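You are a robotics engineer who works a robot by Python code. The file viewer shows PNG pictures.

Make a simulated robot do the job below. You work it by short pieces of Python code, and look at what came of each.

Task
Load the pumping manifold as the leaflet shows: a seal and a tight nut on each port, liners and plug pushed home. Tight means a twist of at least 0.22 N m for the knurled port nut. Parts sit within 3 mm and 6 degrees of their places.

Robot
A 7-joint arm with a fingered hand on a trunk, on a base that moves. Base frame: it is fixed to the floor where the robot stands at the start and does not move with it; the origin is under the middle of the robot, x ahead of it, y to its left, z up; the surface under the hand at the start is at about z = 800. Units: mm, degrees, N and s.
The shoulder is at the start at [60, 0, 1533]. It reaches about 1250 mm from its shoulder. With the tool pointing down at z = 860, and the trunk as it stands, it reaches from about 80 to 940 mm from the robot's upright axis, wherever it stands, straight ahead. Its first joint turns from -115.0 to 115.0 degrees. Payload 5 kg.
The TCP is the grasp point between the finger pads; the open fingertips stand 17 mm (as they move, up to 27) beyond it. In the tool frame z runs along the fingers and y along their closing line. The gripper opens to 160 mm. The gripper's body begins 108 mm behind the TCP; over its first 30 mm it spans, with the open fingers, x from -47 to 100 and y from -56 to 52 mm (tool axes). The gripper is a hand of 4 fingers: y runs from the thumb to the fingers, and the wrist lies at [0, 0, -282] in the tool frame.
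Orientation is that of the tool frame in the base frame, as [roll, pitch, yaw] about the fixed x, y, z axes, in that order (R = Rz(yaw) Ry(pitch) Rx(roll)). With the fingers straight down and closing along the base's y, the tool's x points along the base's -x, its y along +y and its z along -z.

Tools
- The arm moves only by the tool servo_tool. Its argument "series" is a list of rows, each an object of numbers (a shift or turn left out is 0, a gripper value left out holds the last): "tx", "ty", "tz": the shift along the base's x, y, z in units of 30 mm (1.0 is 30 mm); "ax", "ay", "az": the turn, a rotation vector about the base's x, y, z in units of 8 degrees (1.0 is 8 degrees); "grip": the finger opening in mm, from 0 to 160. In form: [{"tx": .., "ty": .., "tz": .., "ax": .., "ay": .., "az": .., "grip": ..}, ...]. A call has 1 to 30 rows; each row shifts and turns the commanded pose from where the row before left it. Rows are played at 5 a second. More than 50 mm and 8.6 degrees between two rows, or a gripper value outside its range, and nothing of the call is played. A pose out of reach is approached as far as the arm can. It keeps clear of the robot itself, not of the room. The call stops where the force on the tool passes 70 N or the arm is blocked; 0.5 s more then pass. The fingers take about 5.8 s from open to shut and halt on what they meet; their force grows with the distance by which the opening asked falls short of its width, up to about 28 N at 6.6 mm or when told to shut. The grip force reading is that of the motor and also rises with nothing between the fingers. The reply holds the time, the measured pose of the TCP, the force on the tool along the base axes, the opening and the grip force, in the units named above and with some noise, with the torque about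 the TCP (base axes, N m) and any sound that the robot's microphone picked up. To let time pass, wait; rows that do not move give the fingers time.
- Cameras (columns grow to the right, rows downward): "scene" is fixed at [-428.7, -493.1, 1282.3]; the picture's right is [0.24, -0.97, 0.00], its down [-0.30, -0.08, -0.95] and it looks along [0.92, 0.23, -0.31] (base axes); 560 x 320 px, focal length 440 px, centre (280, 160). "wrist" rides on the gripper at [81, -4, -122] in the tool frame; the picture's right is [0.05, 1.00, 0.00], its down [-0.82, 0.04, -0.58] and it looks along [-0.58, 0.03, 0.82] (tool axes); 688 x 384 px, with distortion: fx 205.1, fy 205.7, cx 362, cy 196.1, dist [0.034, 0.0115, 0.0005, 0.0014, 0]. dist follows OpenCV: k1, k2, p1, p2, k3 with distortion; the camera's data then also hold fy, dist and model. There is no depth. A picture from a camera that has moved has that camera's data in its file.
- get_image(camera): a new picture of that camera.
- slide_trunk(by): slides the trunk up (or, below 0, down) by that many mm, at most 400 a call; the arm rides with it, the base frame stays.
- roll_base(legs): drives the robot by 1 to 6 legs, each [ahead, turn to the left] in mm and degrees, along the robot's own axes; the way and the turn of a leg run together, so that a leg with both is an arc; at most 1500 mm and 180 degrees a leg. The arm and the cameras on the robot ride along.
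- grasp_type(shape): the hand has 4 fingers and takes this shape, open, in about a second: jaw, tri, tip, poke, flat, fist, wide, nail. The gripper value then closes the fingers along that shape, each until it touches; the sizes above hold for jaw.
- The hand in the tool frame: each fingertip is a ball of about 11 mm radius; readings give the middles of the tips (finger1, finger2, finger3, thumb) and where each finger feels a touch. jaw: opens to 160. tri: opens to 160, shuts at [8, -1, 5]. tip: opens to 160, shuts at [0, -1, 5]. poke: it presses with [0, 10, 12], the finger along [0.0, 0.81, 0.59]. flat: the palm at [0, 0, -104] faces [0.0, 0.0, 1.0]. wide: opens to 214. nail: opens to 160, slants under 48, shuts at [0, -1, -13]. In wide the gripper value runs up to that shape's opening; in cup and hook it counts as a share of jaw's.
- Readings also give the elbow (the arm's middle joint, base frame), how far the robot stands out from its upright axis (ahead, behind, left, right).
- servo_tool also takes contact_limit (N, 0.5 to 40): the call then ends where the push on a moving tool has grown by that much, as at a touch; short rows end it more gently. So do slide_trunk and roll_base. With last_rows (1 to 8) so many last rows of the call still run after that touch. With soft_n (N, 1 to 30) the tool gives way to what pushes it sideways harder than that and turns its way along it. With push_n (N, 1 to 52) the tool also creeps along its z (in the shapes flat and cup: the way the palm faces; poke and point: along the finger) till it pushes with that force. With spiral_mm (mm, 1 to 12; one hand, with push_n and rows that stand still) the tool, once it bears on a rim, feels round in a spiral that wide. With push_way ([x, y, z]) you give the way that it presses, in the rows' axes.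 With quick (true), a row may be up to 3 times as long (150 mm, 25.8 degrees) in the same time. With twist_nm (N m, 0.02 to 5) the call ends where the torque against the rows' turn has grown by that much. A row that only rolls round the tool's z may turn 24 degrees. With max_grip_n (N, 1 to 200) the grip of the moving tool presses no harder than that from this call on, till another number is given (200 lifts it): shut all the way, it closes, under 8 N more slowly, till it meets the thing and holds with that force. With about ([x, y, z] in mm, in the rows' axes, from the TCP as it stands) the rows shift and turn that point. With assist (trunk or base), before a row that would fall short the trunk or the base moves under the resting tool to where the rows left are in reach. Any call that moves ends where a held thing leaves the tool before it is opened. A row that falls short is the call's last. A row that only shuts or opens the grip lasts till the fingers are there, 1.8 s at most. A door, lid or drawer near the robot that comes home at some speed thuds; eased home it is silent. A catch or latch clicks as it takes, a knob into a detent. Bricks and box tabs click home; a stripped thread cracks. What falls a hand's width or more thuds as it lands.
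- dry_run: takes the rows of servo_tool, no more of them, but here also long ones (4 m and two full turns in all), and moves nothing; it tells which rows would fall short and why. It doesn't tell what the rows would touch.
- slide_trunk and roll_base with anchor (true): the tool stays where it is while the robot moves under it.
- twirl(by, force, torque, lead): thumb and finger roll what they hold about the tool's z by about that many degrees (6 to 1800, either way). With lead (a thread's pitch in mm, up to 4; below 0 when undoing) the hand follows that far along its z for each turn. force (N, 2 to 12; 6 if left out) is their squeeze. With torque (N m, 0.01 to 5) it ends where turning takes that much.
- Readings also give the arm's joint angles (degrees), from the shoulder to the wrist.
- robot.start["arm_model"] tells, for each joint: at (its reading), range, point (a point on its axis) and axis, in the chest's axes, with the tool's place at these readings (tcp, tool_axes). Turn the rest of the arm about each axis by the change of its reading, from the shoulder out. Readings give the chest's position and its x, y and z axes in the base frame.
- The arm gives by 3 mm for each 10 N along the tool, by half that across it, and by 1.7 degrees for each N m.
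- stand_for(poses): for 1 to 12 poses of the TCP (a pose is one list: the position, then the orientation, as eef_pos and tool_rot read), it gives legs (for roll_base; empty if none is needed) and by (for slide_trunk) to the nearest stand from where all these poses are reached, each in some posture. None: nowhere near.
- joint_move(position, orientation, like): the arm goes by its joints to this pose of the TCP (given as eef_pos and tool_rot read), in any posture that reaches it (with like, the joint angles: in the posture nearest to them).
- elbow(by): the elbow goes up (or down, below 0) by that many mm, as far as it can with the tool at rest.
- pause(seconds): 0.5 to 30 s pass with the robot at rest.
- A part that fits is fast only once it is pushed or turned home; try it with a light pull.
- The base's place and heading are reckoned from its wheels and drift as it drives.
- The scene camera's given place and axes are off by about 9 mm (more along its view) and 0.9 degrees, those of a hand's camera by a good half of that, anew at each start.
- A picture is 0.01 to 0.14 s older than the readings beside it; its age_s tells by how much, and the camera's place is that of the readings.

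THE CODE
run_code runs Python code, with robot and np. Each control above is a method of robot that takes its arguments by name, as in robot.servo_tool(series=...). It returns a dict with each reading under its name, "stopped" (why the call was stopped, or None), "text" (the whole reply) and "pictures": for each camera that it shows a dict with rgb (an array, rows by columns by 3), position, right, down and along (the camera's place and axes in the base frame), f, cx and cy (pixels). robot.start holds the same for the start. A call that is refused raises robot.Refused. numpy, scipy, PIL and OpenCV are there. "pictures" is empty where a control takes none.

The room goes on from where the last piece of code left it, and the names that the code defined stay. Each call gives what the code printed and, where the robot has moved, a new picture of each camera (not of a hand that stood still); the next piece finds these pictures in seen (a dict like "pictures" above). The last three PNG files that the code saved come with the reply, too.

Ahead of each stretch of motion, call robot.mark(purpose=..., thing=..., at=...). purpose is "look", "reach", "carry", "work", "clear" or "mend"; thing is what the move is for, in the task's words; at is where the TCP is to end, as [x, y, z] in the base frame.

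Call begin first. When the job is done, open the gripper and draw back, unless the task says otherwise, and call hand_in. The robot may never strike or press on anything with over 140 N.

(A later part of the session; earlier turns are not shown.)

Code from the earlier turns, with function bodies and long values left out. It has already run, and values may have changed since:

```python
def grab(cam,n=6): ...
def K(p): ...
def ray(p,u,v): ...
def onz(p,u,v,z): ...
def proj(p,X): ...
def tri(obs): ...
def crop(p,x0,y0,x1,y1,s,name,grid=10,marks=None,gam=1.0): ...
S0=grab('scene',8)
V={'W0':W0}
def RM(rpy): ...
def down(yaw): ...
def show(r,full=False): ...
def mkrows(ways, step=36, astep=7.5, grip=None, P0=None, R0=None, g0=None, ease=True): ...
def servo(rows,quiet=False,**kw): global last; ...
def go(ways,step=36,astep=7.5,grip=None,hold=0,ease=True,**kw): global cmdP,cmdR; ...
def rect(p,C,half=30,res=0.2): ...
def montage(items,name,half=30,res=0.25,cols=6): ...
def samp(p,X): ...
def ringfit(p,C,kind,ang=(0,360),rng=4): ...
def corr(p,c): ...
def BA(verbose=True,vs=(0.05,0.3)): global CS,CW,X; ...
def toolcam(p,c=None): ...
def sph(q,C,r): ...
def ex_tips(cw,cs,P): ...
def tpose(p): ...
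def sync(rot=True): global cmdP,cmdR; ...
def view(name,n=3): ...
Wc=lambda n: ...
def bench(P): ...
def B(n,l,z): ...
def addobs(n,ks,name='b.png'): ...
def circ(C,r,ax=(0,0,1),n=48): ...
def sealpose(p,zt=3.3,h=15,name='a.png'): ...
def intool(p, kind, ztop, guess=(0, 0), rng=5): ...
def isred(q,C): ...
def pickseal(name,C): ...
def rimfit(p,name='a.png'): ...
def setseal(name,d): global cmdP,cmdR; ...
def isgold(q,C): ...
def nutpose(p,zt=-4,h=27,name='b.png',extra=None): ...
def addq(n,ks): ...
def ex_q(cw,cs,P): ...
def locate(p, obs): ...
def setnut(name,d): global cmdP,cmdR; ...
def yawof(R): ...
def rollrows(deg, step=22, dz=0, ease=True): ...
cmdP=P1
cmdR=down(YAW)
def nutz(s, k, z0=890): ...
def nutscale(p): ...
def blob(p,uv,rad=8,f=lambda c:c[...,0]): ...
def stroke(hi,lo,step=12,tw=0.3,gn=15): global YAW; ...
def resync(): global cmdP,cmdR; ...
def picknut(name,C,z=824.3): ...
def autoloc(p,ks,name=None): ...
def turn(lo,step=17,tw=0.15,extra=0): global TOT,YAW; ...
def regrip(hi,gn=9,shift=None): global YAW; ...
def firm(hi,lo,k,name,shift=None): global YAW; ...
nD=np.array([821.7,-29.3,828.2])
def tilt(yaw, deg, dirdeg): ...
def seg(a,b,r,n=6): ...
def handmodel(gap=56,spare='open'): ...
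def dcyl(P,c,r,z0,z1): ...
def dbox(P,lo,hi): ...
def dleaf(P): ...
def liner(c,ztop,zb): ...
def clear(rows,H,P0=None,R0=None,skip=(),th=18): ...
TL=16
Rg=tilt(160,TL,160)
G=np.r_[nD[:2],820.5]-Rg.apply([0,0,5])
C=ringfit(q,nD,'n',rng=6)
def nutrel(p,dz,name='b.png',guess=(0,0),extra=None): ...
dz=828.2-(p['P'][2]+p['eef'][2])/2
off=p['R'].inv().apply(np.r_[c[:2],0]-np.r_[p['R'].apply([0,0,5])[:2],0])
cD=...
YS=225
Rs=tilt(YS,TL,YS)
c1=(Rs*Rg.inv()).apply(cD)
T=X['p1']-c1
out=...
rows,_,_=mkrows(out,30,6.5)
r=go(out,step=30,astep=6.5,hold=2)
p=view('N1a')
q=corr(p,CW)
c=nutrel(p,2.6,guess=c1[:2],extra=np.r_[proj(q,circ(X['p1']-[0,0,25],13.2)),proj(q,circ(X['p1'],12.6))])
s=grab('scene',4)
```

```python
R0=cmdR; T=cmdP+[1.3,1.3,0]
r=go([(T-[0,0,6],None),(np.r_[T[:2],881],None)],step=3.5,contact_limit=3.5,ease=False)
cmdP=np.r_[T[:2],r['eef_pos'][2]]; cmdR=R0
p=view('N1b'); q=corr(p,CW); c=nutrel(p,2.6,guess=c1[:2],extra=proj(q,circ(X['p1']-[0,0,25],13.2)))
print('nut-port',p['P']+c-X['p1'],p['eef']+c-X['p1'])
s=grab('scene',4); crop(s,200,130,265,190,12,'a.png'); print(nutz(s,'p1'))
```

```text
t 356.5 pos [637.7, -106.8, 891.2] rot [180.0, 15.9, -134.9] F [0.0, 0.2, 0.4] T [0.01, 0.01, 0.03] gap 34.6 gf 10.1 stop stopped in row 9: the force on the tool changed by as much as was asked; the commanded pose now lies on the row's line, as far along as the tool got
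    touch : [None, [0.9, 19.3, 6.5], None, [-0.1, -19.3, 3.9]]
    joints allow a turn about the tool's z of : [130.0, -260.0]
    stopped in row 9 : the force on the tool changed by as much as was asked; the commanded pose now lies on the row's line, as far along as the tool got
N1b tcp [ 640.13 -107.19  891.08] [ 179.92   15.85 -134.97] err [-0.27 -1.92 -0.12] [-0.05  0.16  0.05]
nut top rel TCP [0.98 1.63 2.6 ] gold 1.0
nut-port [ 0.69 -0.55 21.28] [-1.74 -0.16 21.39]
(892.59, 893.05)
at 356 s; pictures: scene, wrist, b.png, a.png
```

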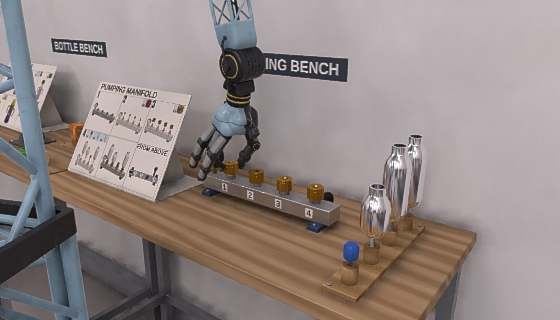

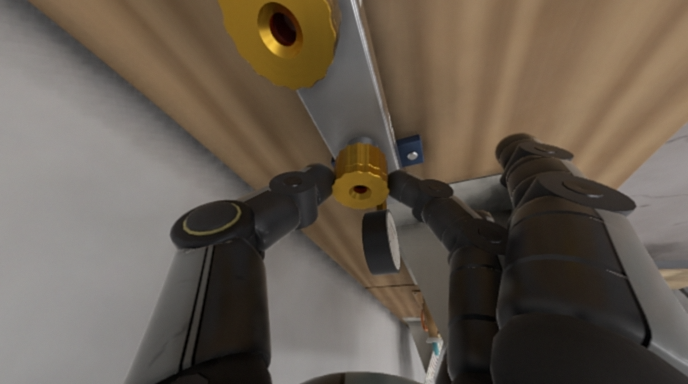

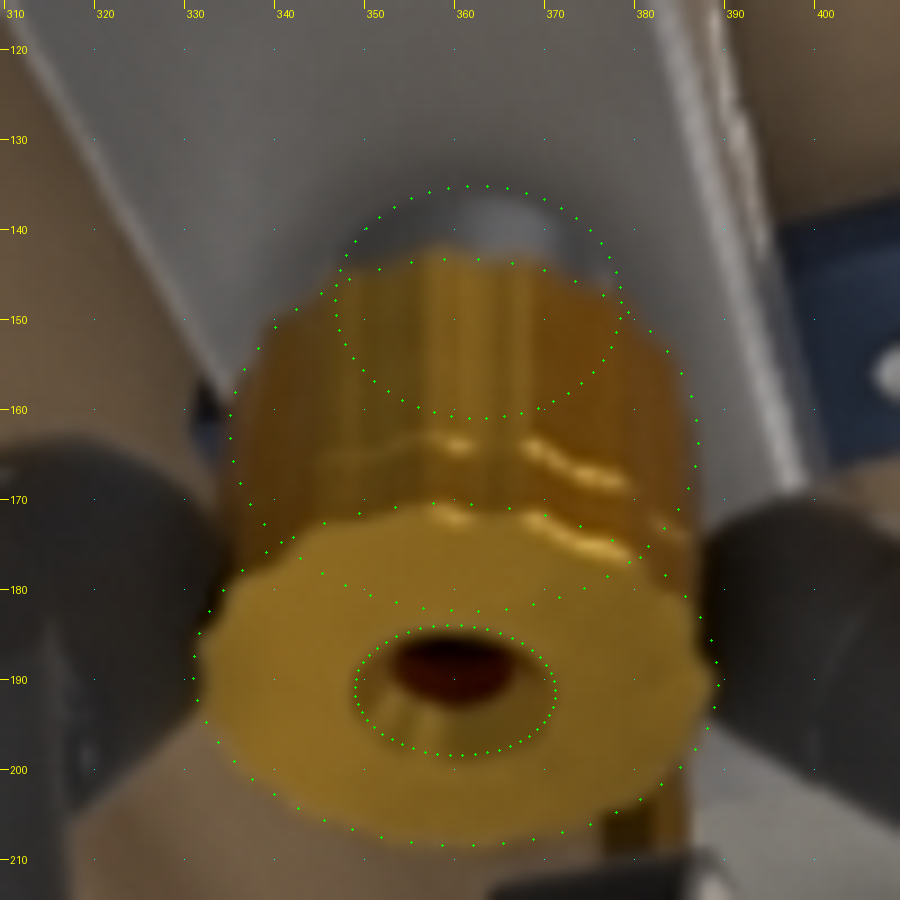

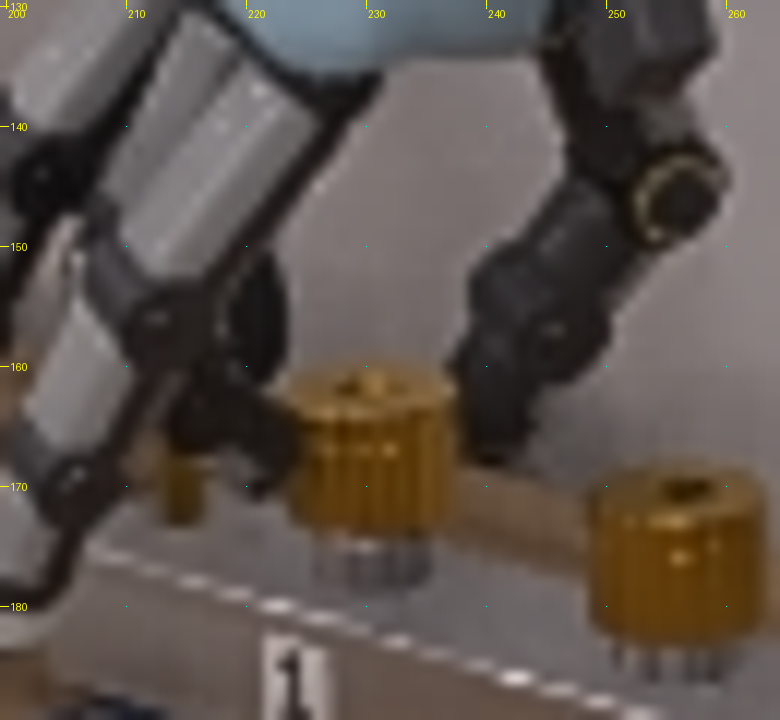

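```python
robot.mark(purpose='work',thing='port nut',at=[640,-105,884])
r=servo([dict(grip=48)],quiet=True)
T=cmdP+np.r_[c[:2]*0.7,0]; T[2]=889.3
r=go([(T,down(286))],astep=8,hold=1); YAW=286; TOT=0; print(r['joint angles'])
p=view('N1c'); zt=(p['P'][2]+p['eef'][2])/2-893; top=nutpose(p,zt=zt,name='a.png')
s=grab('scene',4); print(nutz(s,'p1'))
```

```text
t 360.4 pos [640.1, -106.3, 889.1] rot [-179.9, 0.2, -74.1] F [-0.4, 0.6, -0.3] T [0.03, 0.0, 0.0] gap 48.4 gf 0.0 stop None
    joints allow a turn about the tool's z of : [80.0, -360.0]
[-6.6, 77.2, -20.0, 99.0, 77.9, 20.1, 89.0]
N1c tcp [ 641.4  -106.15  888.81] [-179.81    0.16  -74.13] err [ 0.31 -2.02 -0.49] [ 0.2  -0.14 -0.13]
nut top [-1.55 -0.16 -4.04]
(889.35, 890.73)
at 360 s; pictures: scene, wrist, a.png
```

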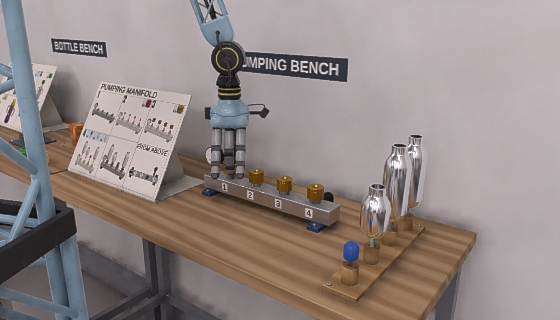

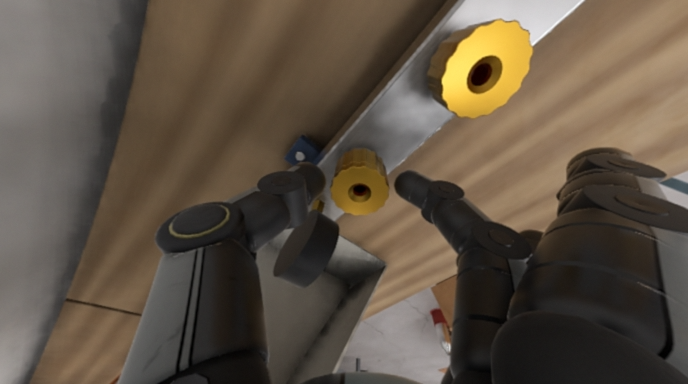

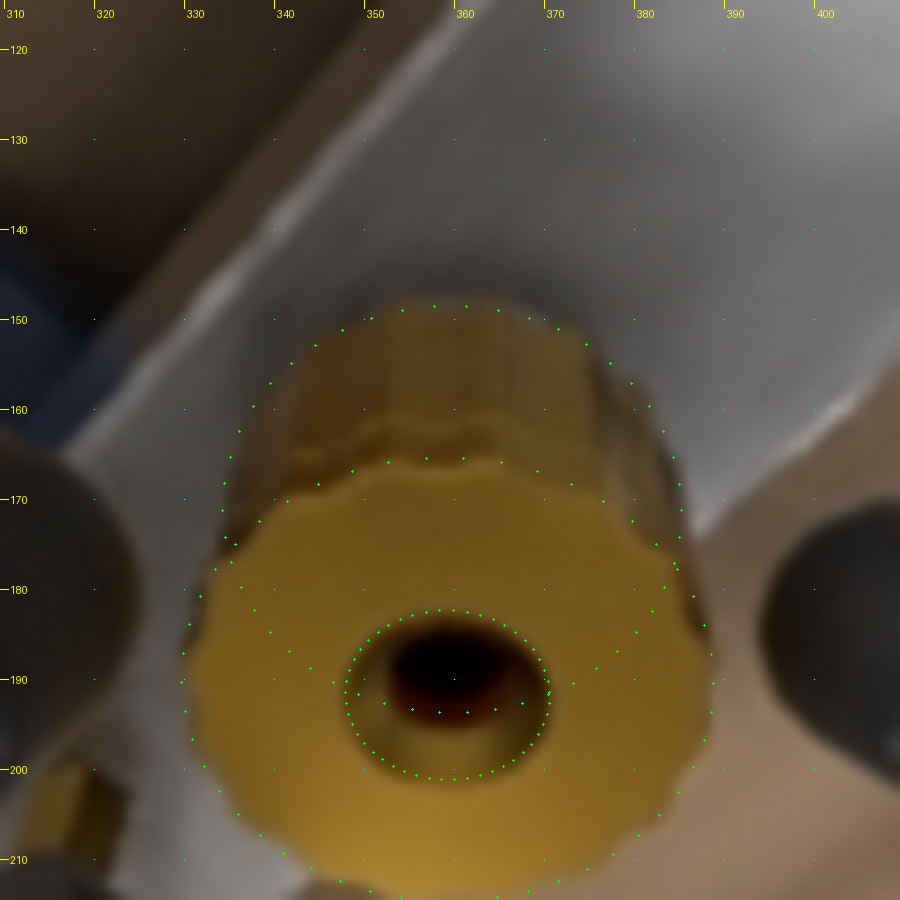

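```python
r=servo([dict(tx=-0.2/30,ty=0.7/30),dict(grip=30)],max_grip_n=9)
r=turn(209,step=14,extra=0.6)
while TOT<1030 and not r['stopped']:
    regrip(286); r=turn(209,step=20 if TOT<950 else 14)
    if 280<TOT<340:
        s=grab('scene',4); z=nutz(s,'p1'); print(z)
        if z[1]>892.4: break
p=view('N1d'); top=nutpose(p,zt=-4.5,name='b.png'); s=grab('scene',4); print([nutz(s,'p%d'%i) for i in (1,2,3,4)]); crop(s,190,130,340,215,8,'a.png')
```

```text
t 362.1 pos [641.0, -104.2, 889.7] rot [-179.8, 0.2, -74.1] F [-1.3, -0.1, -1.2] T [0.01, 0.04, -0.07] gap 35.1 gf 8.7 stop None
    touch : [None, [0.2, 20.0, 5.8], None, [-1.4, -19.7, 1.9]]
    joints allow a turn about the tool's z of : [80.0, -360.0]
tot 77 363.9 [641.2, -104.6, 889.3] [-180.0, 0.1, -151.3] F [-0.3, -1.1, 1.1] T [-0.01, 0.01, 0.01] 34.8 [None, [0.4, 18.7, 6.0], None, [-1.1, -18.8, 2.5]] None []
tot 154 369.5 [640.7, -104.1, 888.0] [179.8, 0.3, -151.1] F [0.0, 0.0, -0.5] T [0.05, 0.02, 0.02] 35.5 [None, [1.1, 19.8, 5.5], None, [-0.5, -19.7, 4.2]] None []
tot 231 375.3 [639.4, -103.9, 887.2] [179.9, 0.0, -150.9] F [-0.7, -0.7, 0.4] T [-0.01, -0.02, 0.03] 34.3 [None, [0.1, 18.7, 6.0], None, [0.1, -20.1, 2.9]] None []
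tot 308 381.1 [639.6, -103.8, 887.4] [-180.0, -0.1, -151.3] F [-2.1, -0.6, 1.0] T [-0.03, 0.01, 0.06] 36.3 [None, [-0.9, 20.6, 5.9], None, [1.2, -20.2, 4.1]] None []
(890.79, 891.69)
tot 385 387.1 [639.1, -103.8, 887.4] [180.0, -0.1, -151.2] F [-1.5, -1.3, 0.5] T [0.03, 0.02, 0.01] 34.5 [None, [0.4, 18.7, 6.3], None, [0.8, -20.4, 4.1]] None []
tot 462 393.2 [639.3, -103.5, 886.9] [179.8, 0.0, -150.9] F [-1.4, 0.6, -0.5] T [-0.01, -0.01, 0.0] 32.8 [None, [-1.4, 19.5, 7.0], None, [1.6, -19.8, 4.2]] None []
tot 539 399.3 [639.6, -103.1, 885.3] [179.8, -0.3, -150.7] F [-0.6, 1.5, 0.0] T [0.08, 0.01, 0.02] 34.5 [None, [1.8, 18.8, 5.4], None, [-0.9, -20.1, 1.7]] None []
tot 616 405.1 [640.4, -104.2, 886.7] [-179.9, 0.1, -150.8] F [0.2, -0.8, 0.3] T [-0.03, 0.01, 0.03] 34.8 [None, [-0.6, 20.1, 5.6], None, [1.4, -20.1, 3.4]] None []
tot 692 411.4 [640.3, -103.8, 886.3] [179.8, -0.1, -150.9] F [-2.0, 0.3, -0.8] T [0.04, 0.06, -0.01] 35.5 [None, [1.2, 19.5, 7.0], None, [-0.9, -20.0, 3.8]] None []
tot 769 418.0 [639.6, -105.3, 884.8] [179.9, 0.1, -151.2] F [-1.7, -1.4, 0.5] T [-0.02, 0.0, 0.08] 35.6 [None, [-1.8, 19.9, 6.8], None, [1.6, -19.9, 4.2]] None []
tot 846 423.9 [639.9, -104.4, 884.9] [-179.9, -0.2, -150.9] F [-0.4, -0.4, 0.4] T [-0.02, 0.01, 0.02] 34.9 [None, [1.1, 19.5, 6.7], None, [-0.3, -19.5, 4.4]] None []
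tot 923 430.4 [640.1, -104.3, 885.6] [-180.0, 0.1, -150.8] F [-1.2, -1.0, 0.1] T [-0.02, 0.02, -0.02] 34.5 [None, [-0.8, 20.4, 6.1], None, [1.2, -19.9, 3.7]] None []
tot 1000 436.7 [640.9, -104.5, 883.3] [179.8, 0.0, -151.0] F [-1.4, 1.2, -0.7] T [0.08, 0.02, 0.04] 34.4 [None, [0.2, 18.1, 6.2], None, [-0.6, -19.8, 2.1]] None []
tot 1077 442.8 [640.6, -104.3, 884.0] [-180.0, 0.1, -150.9] F [-0.1, -0.7, 0.7] T [-0.04, -0.01, 0.03] 36.0 [None, [-0.9, 20.3, 5.9], None, [1.0, -18.7, 3.6]] None []
N1d tcp [ 640.96 -104.91  882.73] [-179.99    0.09 -150.97] err [-0.13 -0.79 -6.57] [  0.09  -0.04 -76.97]
nut top [ 0.24  0.51 -4.5 ]
[(888.6, 888.62), (886.82, 888.08), (887.33, 887.77), (887.4, 887.61)]
at 443 s; pictures: scene, wrist, b.png, a.png
```

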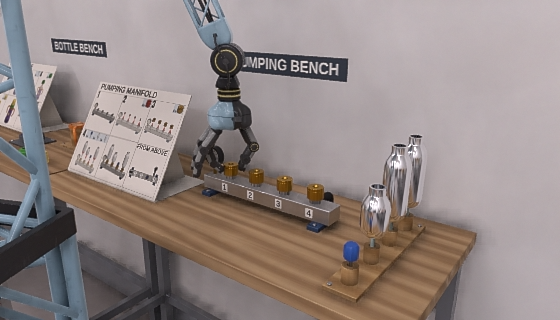

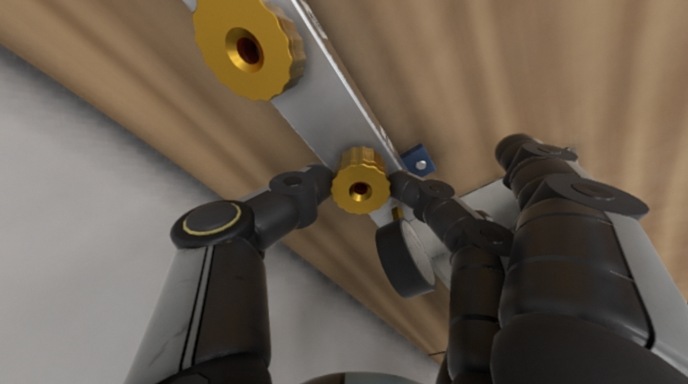

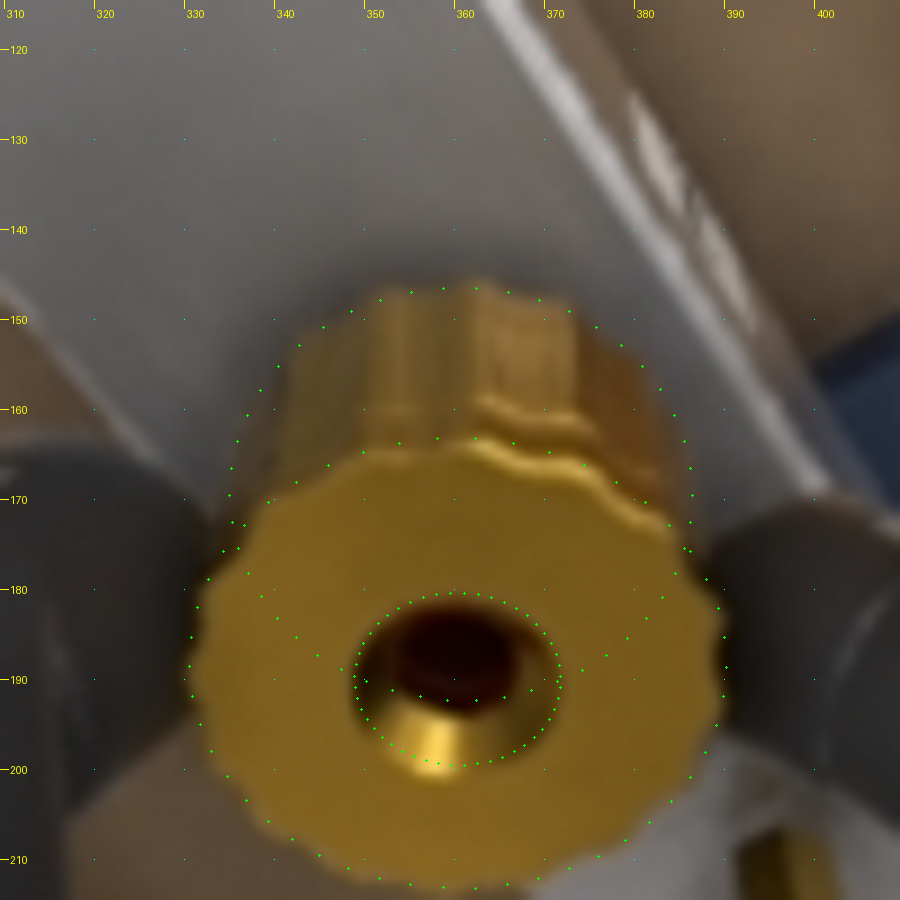

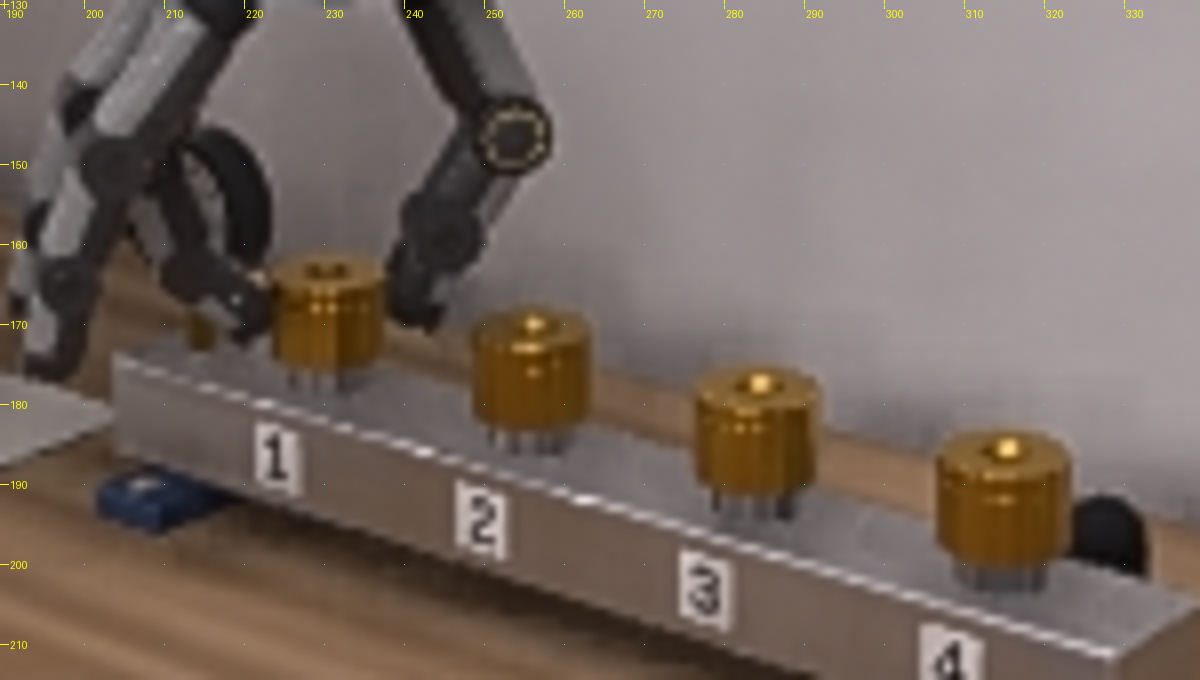

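```python
for i in range(2):
    r=firm(286,214,'p1','N1e%d'%i)
    if r['stopped'] or r['ft_torque'][2]>0.12: break
if r['stopped']:
    r=servo(rollrows(4,step=1.4,ease=False)+[dict(az=0.)]*2,twist_nm=float(np.clip(0.39-r['ft_torque'][2],0.12,0.28)))
    p=view('N1i'); top=nutpose(p,zt=-4.7,name='c.png')
```

```text
N1e0a tcp [ 642.18 -104.47  884.62] [179.96  -0.27 -73.68] err [ 1.09 -0.34 -4.68] [-0.27 -0.03  0.32]
nut top [-2.15  1.01 -3.44]
t 447.4 pos [640.1, -103.3, 883.0] rot [180.0, -0.2, -74.1] F [-0.8, 1.4, 1.1] T [0.0, 0.06, 0.01] gap 35.7 gf 21.9 stop None
    mean force : [0.3, 0.37, -0.15]
    touch : [None, [1.2, 18.9, 5.6], None, [0.0, -20.4, 3.2]]
    joints allow a turn about the tool's z of : [80.0, -360.0]
tot 1148 451.8 [639.4, -104.2, 882.8] [179.8, 0.1, -145.4] F [2.3, -0.1, 0.3] T [0.01, -0.01, 0.33] 34.5 [None, [0.3, 19.7, 5.5], None, [0.1, -20.4, 2.7]] None []
[[29.4, 95.3, 4.0], [-1.0, 26.0, 6.0], [-29.9, 94.7, 4.4], [-0.2, -29.4, 4.3]]
N1e0b tcp [ 641.33 -104.41  882.85] [ 179.9    -0.04 -145.42] err [ 0.25 -0.29 -6.45] [ -0.01   0.11 -71.42]
nut top [-1.   -0.4  -3.44]
at 452 s; pictures: scene, wrist, a.png, b.png
```

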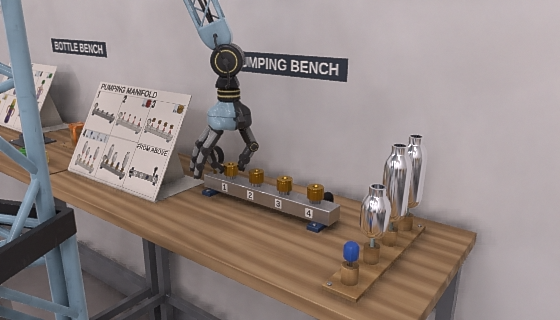

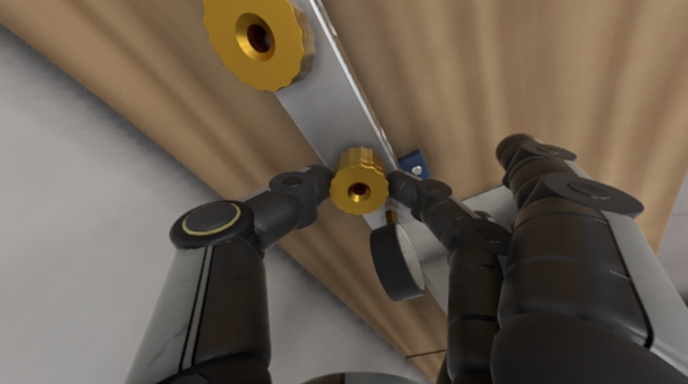

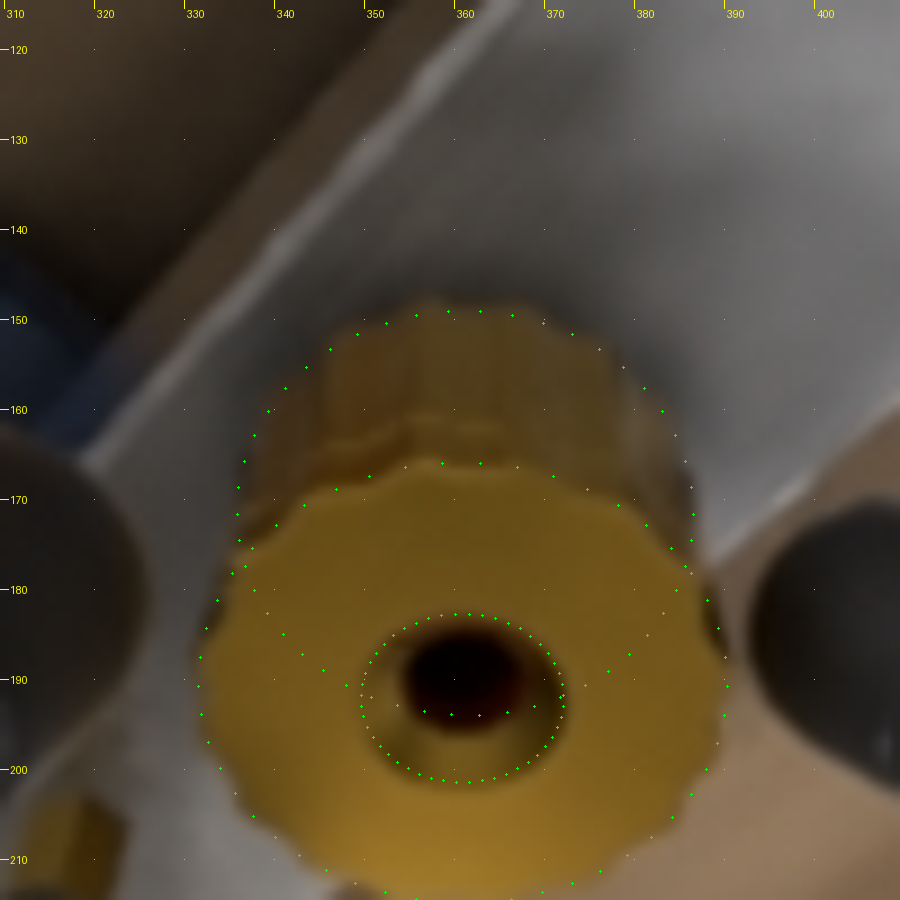

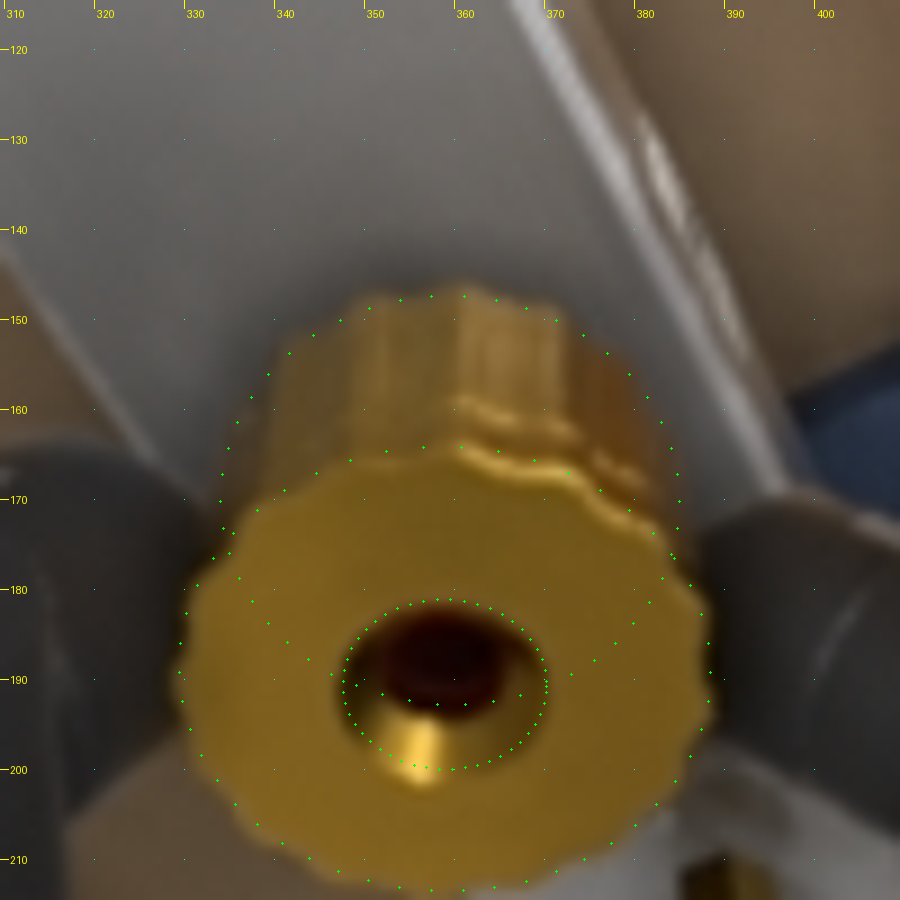

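```python
crop(V['NA1'],0,0,260,260,5,'a.png'); crop(V['N4d'],335,255,465,384,9,'b.png',grid=5,gam=0.8); crop(S0,335,128,435,290,8,'c.png',grid=5)
```

```text
at 452 s; pictures: a.png, b.png, c.png
```

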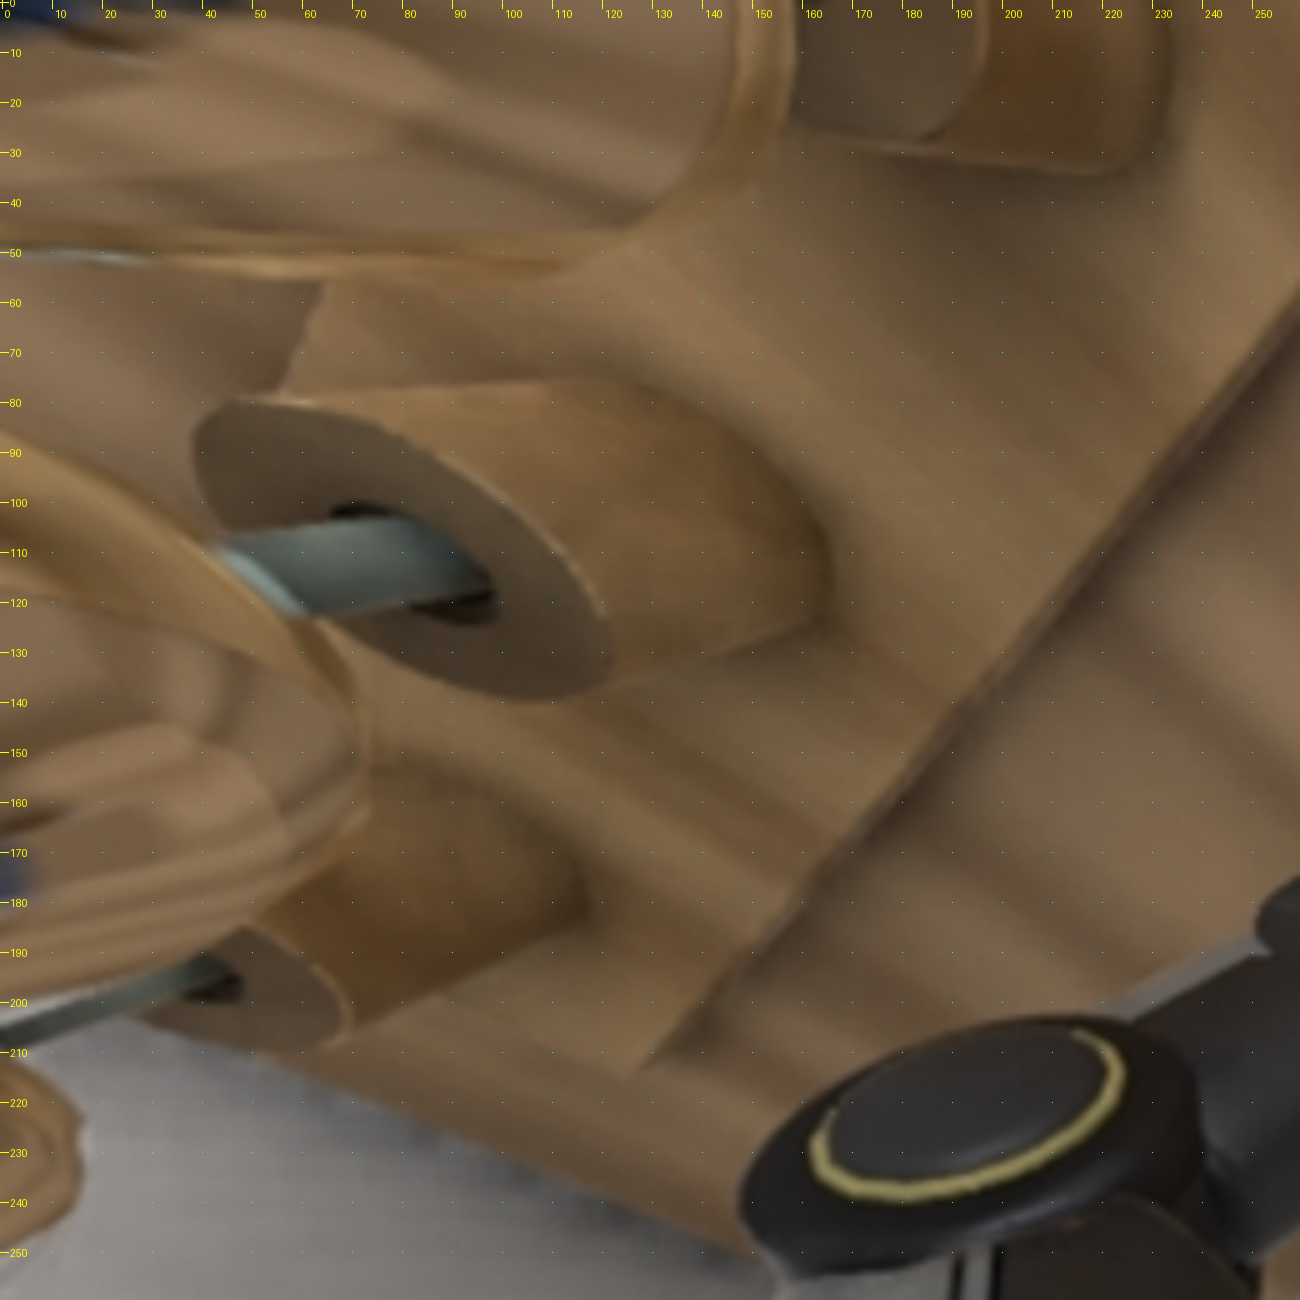

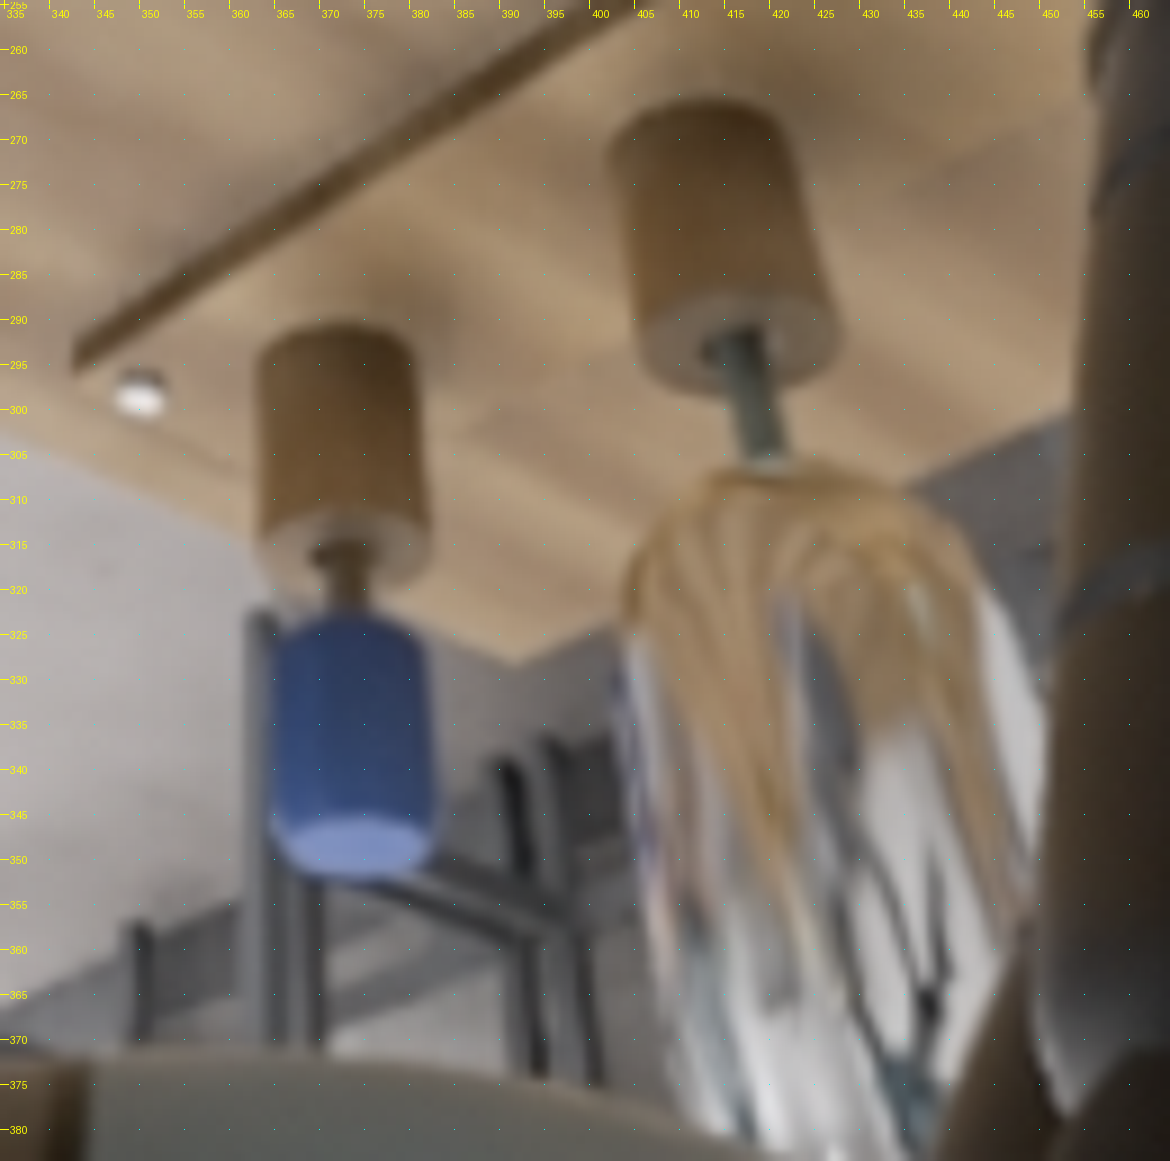

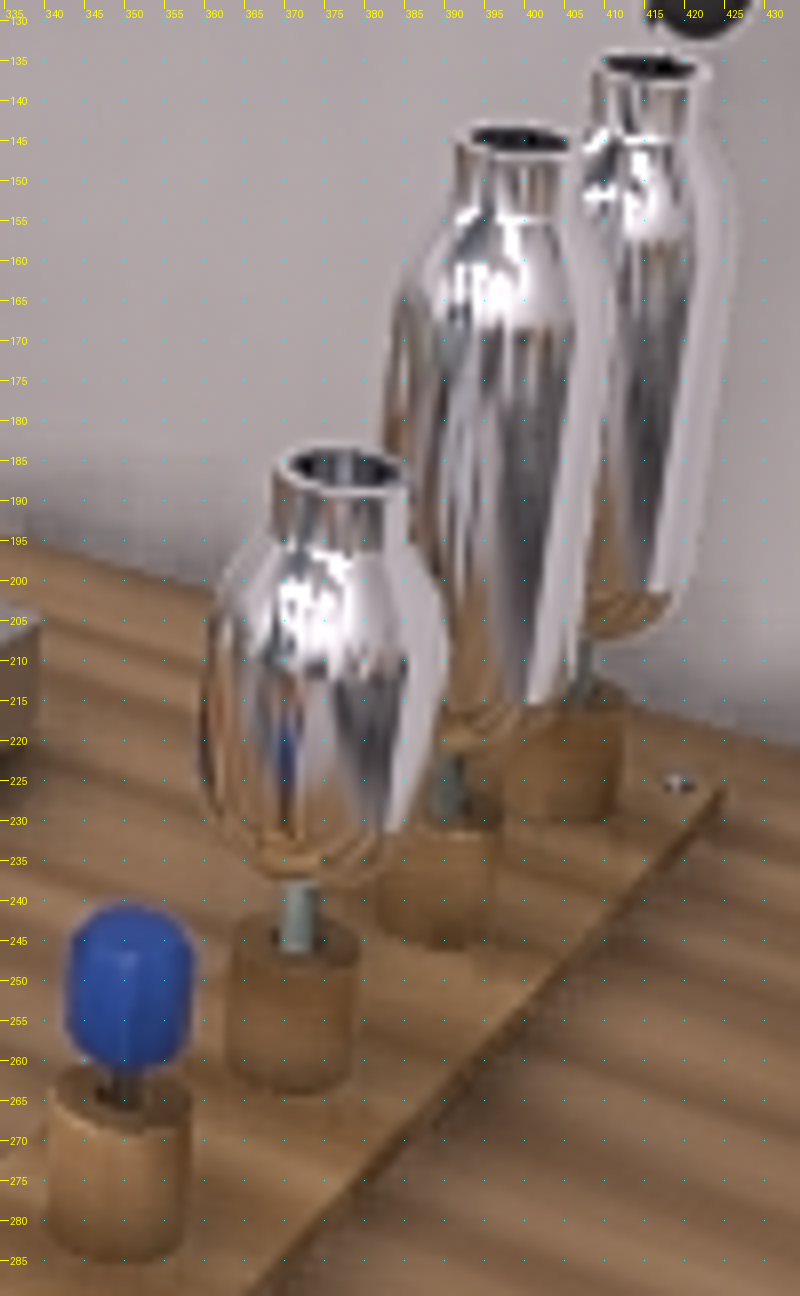

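```python
SC=corr(S0,CS)
T_={'h0':[(SC,349.6,264.3),(Wc('N4d'),372.6,316.1)],
'h1':[(SC,371.3,244.6),(Wc('N4d'),416.7,293),(Wc('W2'),62,152)],
'h2':[(SC,390,228.7),(Wc('NA1'),82,112.3),(Wc('W2'),108,202)],
'h3':[(SC,406,214.6),(Wc('NA1'),36.5,194.5),(Wc('W2'),140,239)],
'plugtop':[(SC,350.3,244.3),(Wc('N4d'),374.2,348.7),(Wc('W1'),213.5,85.5),(Wc('W0'),505.5,63.8)],
'stem0':[(SC,350,264),(Wc('N4d'),372.8,316.3)],
'stem1lo':[(SC,371.5,245),(Wc('N4d'),417,293.3)],
'stem1hi':[(SC,372.6,234),(Wc('N4d'),420,307.5)],
'stem2lo':[(SC,390.7,228.7),(Wc('NA1'),79,110)],
'stem3lo':[(SC,407,214),(Wc('NA1'),31,193)]}
for k,o in T_.items():
    P,e=tri(o); X[k]=P; print(k,P,bench(P),e)
for k in('plug','short','tall1','tall2'): print(k,X[k],bench(X[k]))
def depth(P): return (P-SC['position'])@SC['along']/SC['f']
print('mm/px',[depth(X[k]) for k in('plug','short','tall1','tall2')])
def zon(q,uv,c):
    o,d=ray(q,*uv); t=((c-o)[:2]@d[:2])/(d[:2]@d[:2]); return (o+t*d)[2]
print('short: neck base',zon(SC,(368.5,194.5),X['short']),'shoulder',zon(SC,(361,207),X['short']),'cyl end',zon(SC,(360,227),X['short']),'plug bottom',zon(Wc('N4d'),(373,325),X['plug']))
resync()
ways=[(cmdP+[0,0,36],None),(B(-110,-130,935),down(200)),(B(-200,-400,930),down(187)),(np.r_[X['plug'][:2],912],None)]
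rows,_,_=mkrows(ways+[(np.r_[X['plug'][:2],875],None)]); clear(rows,handmodel(50)); print(robot.dry_run(series=rows)['text'])
```

```text
h0 [ 284.85 -458.57  841.89] [-191.11 -463.58  841.89] [0.8, 0.8]
h1 [ 365.88 -494.25  842.27] [-102.59 -465.14  842.27] [1.4, 0.9, 1.2]
h2 [ 449.51 -530.18  842.21] [ -11.57 -465.92  842.21] [0.4, 2.5, 2.2]
h3 [ 534.55 -565.25  841.28] [  80.41 -465.37  841.28] [1.2, 2.8, 1.9]
plugtop [ 283.3  -458.14  883.15] [-192.71 -463.79  883.15] [0.5, 0.6, 1.2, 0.7]
stem0 [ 285.16 -459.02  842.33] [-190.66 -463.88  842.33] [1.1, 1.1]
stem1lo [ 366.76 -494.72  842.24] [-101.6  -465.23  842.24] [0.4, 0.4]
stem1hi [ 369.62 -493.77  863.93] [ -99.33 -463.25  863.93] [2.0, 2.0]
stem2lo [ 450.92 -532.34  842.2 ] [  -9.44 -467.37  842.2 ] [1.0, 1.0]
stem3lo [ 537.38 -568.42  841.6 ] [  84.25 -467.2   841.6 ] [0.9, 0.9]
plug [ 283.39 -457.9   882.53] [-192.73 -463.53  882.53]
short [ 363.9  -496.38  968.45] [-103.6  -467.86  968.45]
tall1 [ 445.62 -533.08 1028.52] [ -14.04 -470.09 1028.52]
tall2 [ 528.49 -567.83 1028.53] [  75.82 -470.07 1028.53]
mm/px [np.float64(1.7847238486562265), np.float64(1.8741109005530485), np.float64(1.9851926807321825), np.float64(2.1421571461035915)]
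short: neck base 949.762702240069 shoulder 922.8384008269717 cyl end 880.44490277807 plug bottom 853.8289938496046
19 rows [(('thumb', 'nut1'), (2.4, 0)), (('f2', 'nut1'), (4.6, 0)), (('thumb', 'plug'), (7.0, 17)), (('f2', 'plug'), (8.0, 18)), (('f3', 'leaf'), (14.4, 1)), (('f2', 'gauge'), (15.5, 1))]
every row is in reach
fingertips at the last pose, as now bent (base frame): [[242.0, -366.0, 872.0], [279.0, -432.0, 870.0], [302.0, -360.0, 872.0], [286.0, -487.0, 872.0]]
at 452 s; pictures: scene, wrist
```

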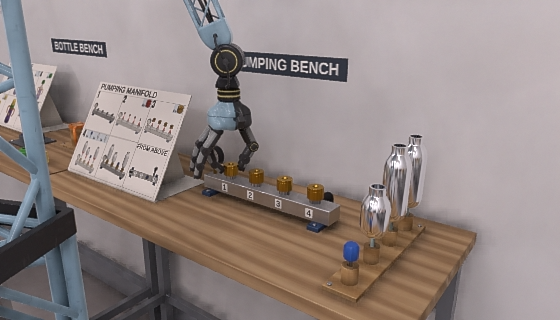

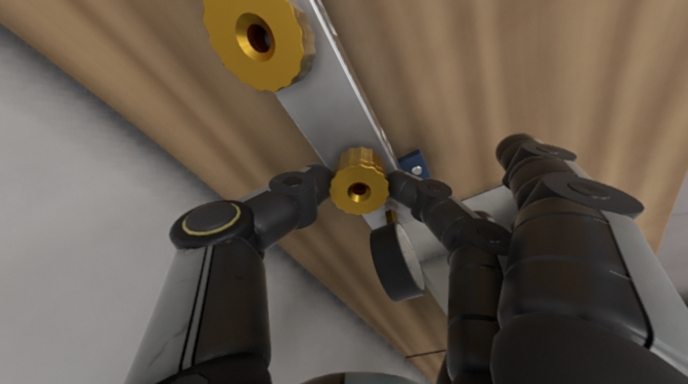

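```python
montage([(n,Wc(n),X['plugtop'],[14]) for n in('W0','W1','N4d')],'a.png',half=25,res=0.1)
```

```text
at 452 s; pictures: a.png
```

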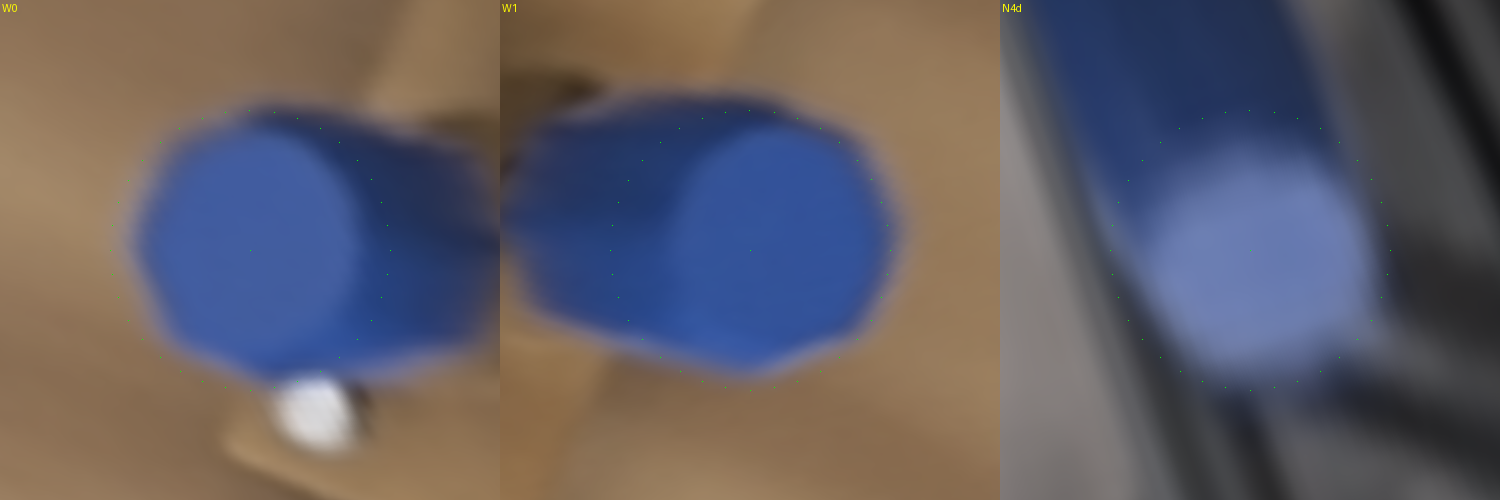

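```python
robot.mark(purpose='clear',thing='port nut',at=[640,-105,919])
r=servo([dict(grip=50)]); resync()
PL=np.array([283.6,-458.4,883.])
ways=[(cmdP+[0,0,36],None),(B(-110,-130,935),down(206)),(B(-205,-400,930),down(202.5)),(np.r_[PL[:2],910],None)]
rows,_,_=mkrows(ways+[(np.r_[PL[:2],875],None)]); clear(rows,handmodel(46))
robot.mark(purpose='reach',thing='plug',at=[284,-458,875])
rows,P1,R1=mkrows(ways)
for w in rows[6:]: w['grip']=45
r=servo(rows+[{'tx':0.}]*2); cmdP,cmdR=P1,R1; print(r['joint angles'])
p=view('PL1'); q=corr(p,CW); crop(p,290,110,430,220,7,'a.png',marks=np.r_[proj(q,circ(PL,11.5)),proj(q,circ(X['h0'],16))]); montage([('top',q,PL,[11.5,14]),('h',q,X['h0'],[16])],'b.png',half=30,res=0.1)
```

```text
t 453.3 pos [638.9, -104.2, 883.2] rot [179.8, 0.1, -146.0] F [0.2, 0.2, 0.0] T [-0.02, 0.0, -0.02] gap 51.1 gf 0.0 stop None
    mean force : [0.85, 0.04, -0.5]
    joints allow a turn about the tool's z of : [10.0, -360.0]
19 rows [(('thumb', 'nut1'), (0.2, 0)), (('f2', 'nut1'), (3.0, 0)), (('thumb', 'plug'), (5.5, 17)), (('f2', 'plug'), (5.5, 18)), (('thumb', 'short'), (12.7, 18)), (('f3', 'leaf'), (14.0, 1)), (('f2', 'gauge'), (15.6, 1))]
t 457.7 pos [284.3, -459.4, 910.0] rot [-179.9, 0.1, -157.5] F [0.2, 0.3, 0.1] T [-0.01, -0.02, 0.01] gap 44.7 gf 0.0 stop None
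    mean force : [-0.23, -0.47, 0.06]
    joints allow a turn about the tool's z of : [150.0, -160.0]
[23.1, 86.7, -43.3, 112.1, 108.0, 46.0, 106.3]
PL1 tcp [ 284.28 -458.48  909.55] [-179.88    0.04 -157.48] err [ 0.68 -0.08 -0.45] [-0.09 -0.09  0.02]
at 458 s; pictures: scene, wrist, a.png, b.png
```

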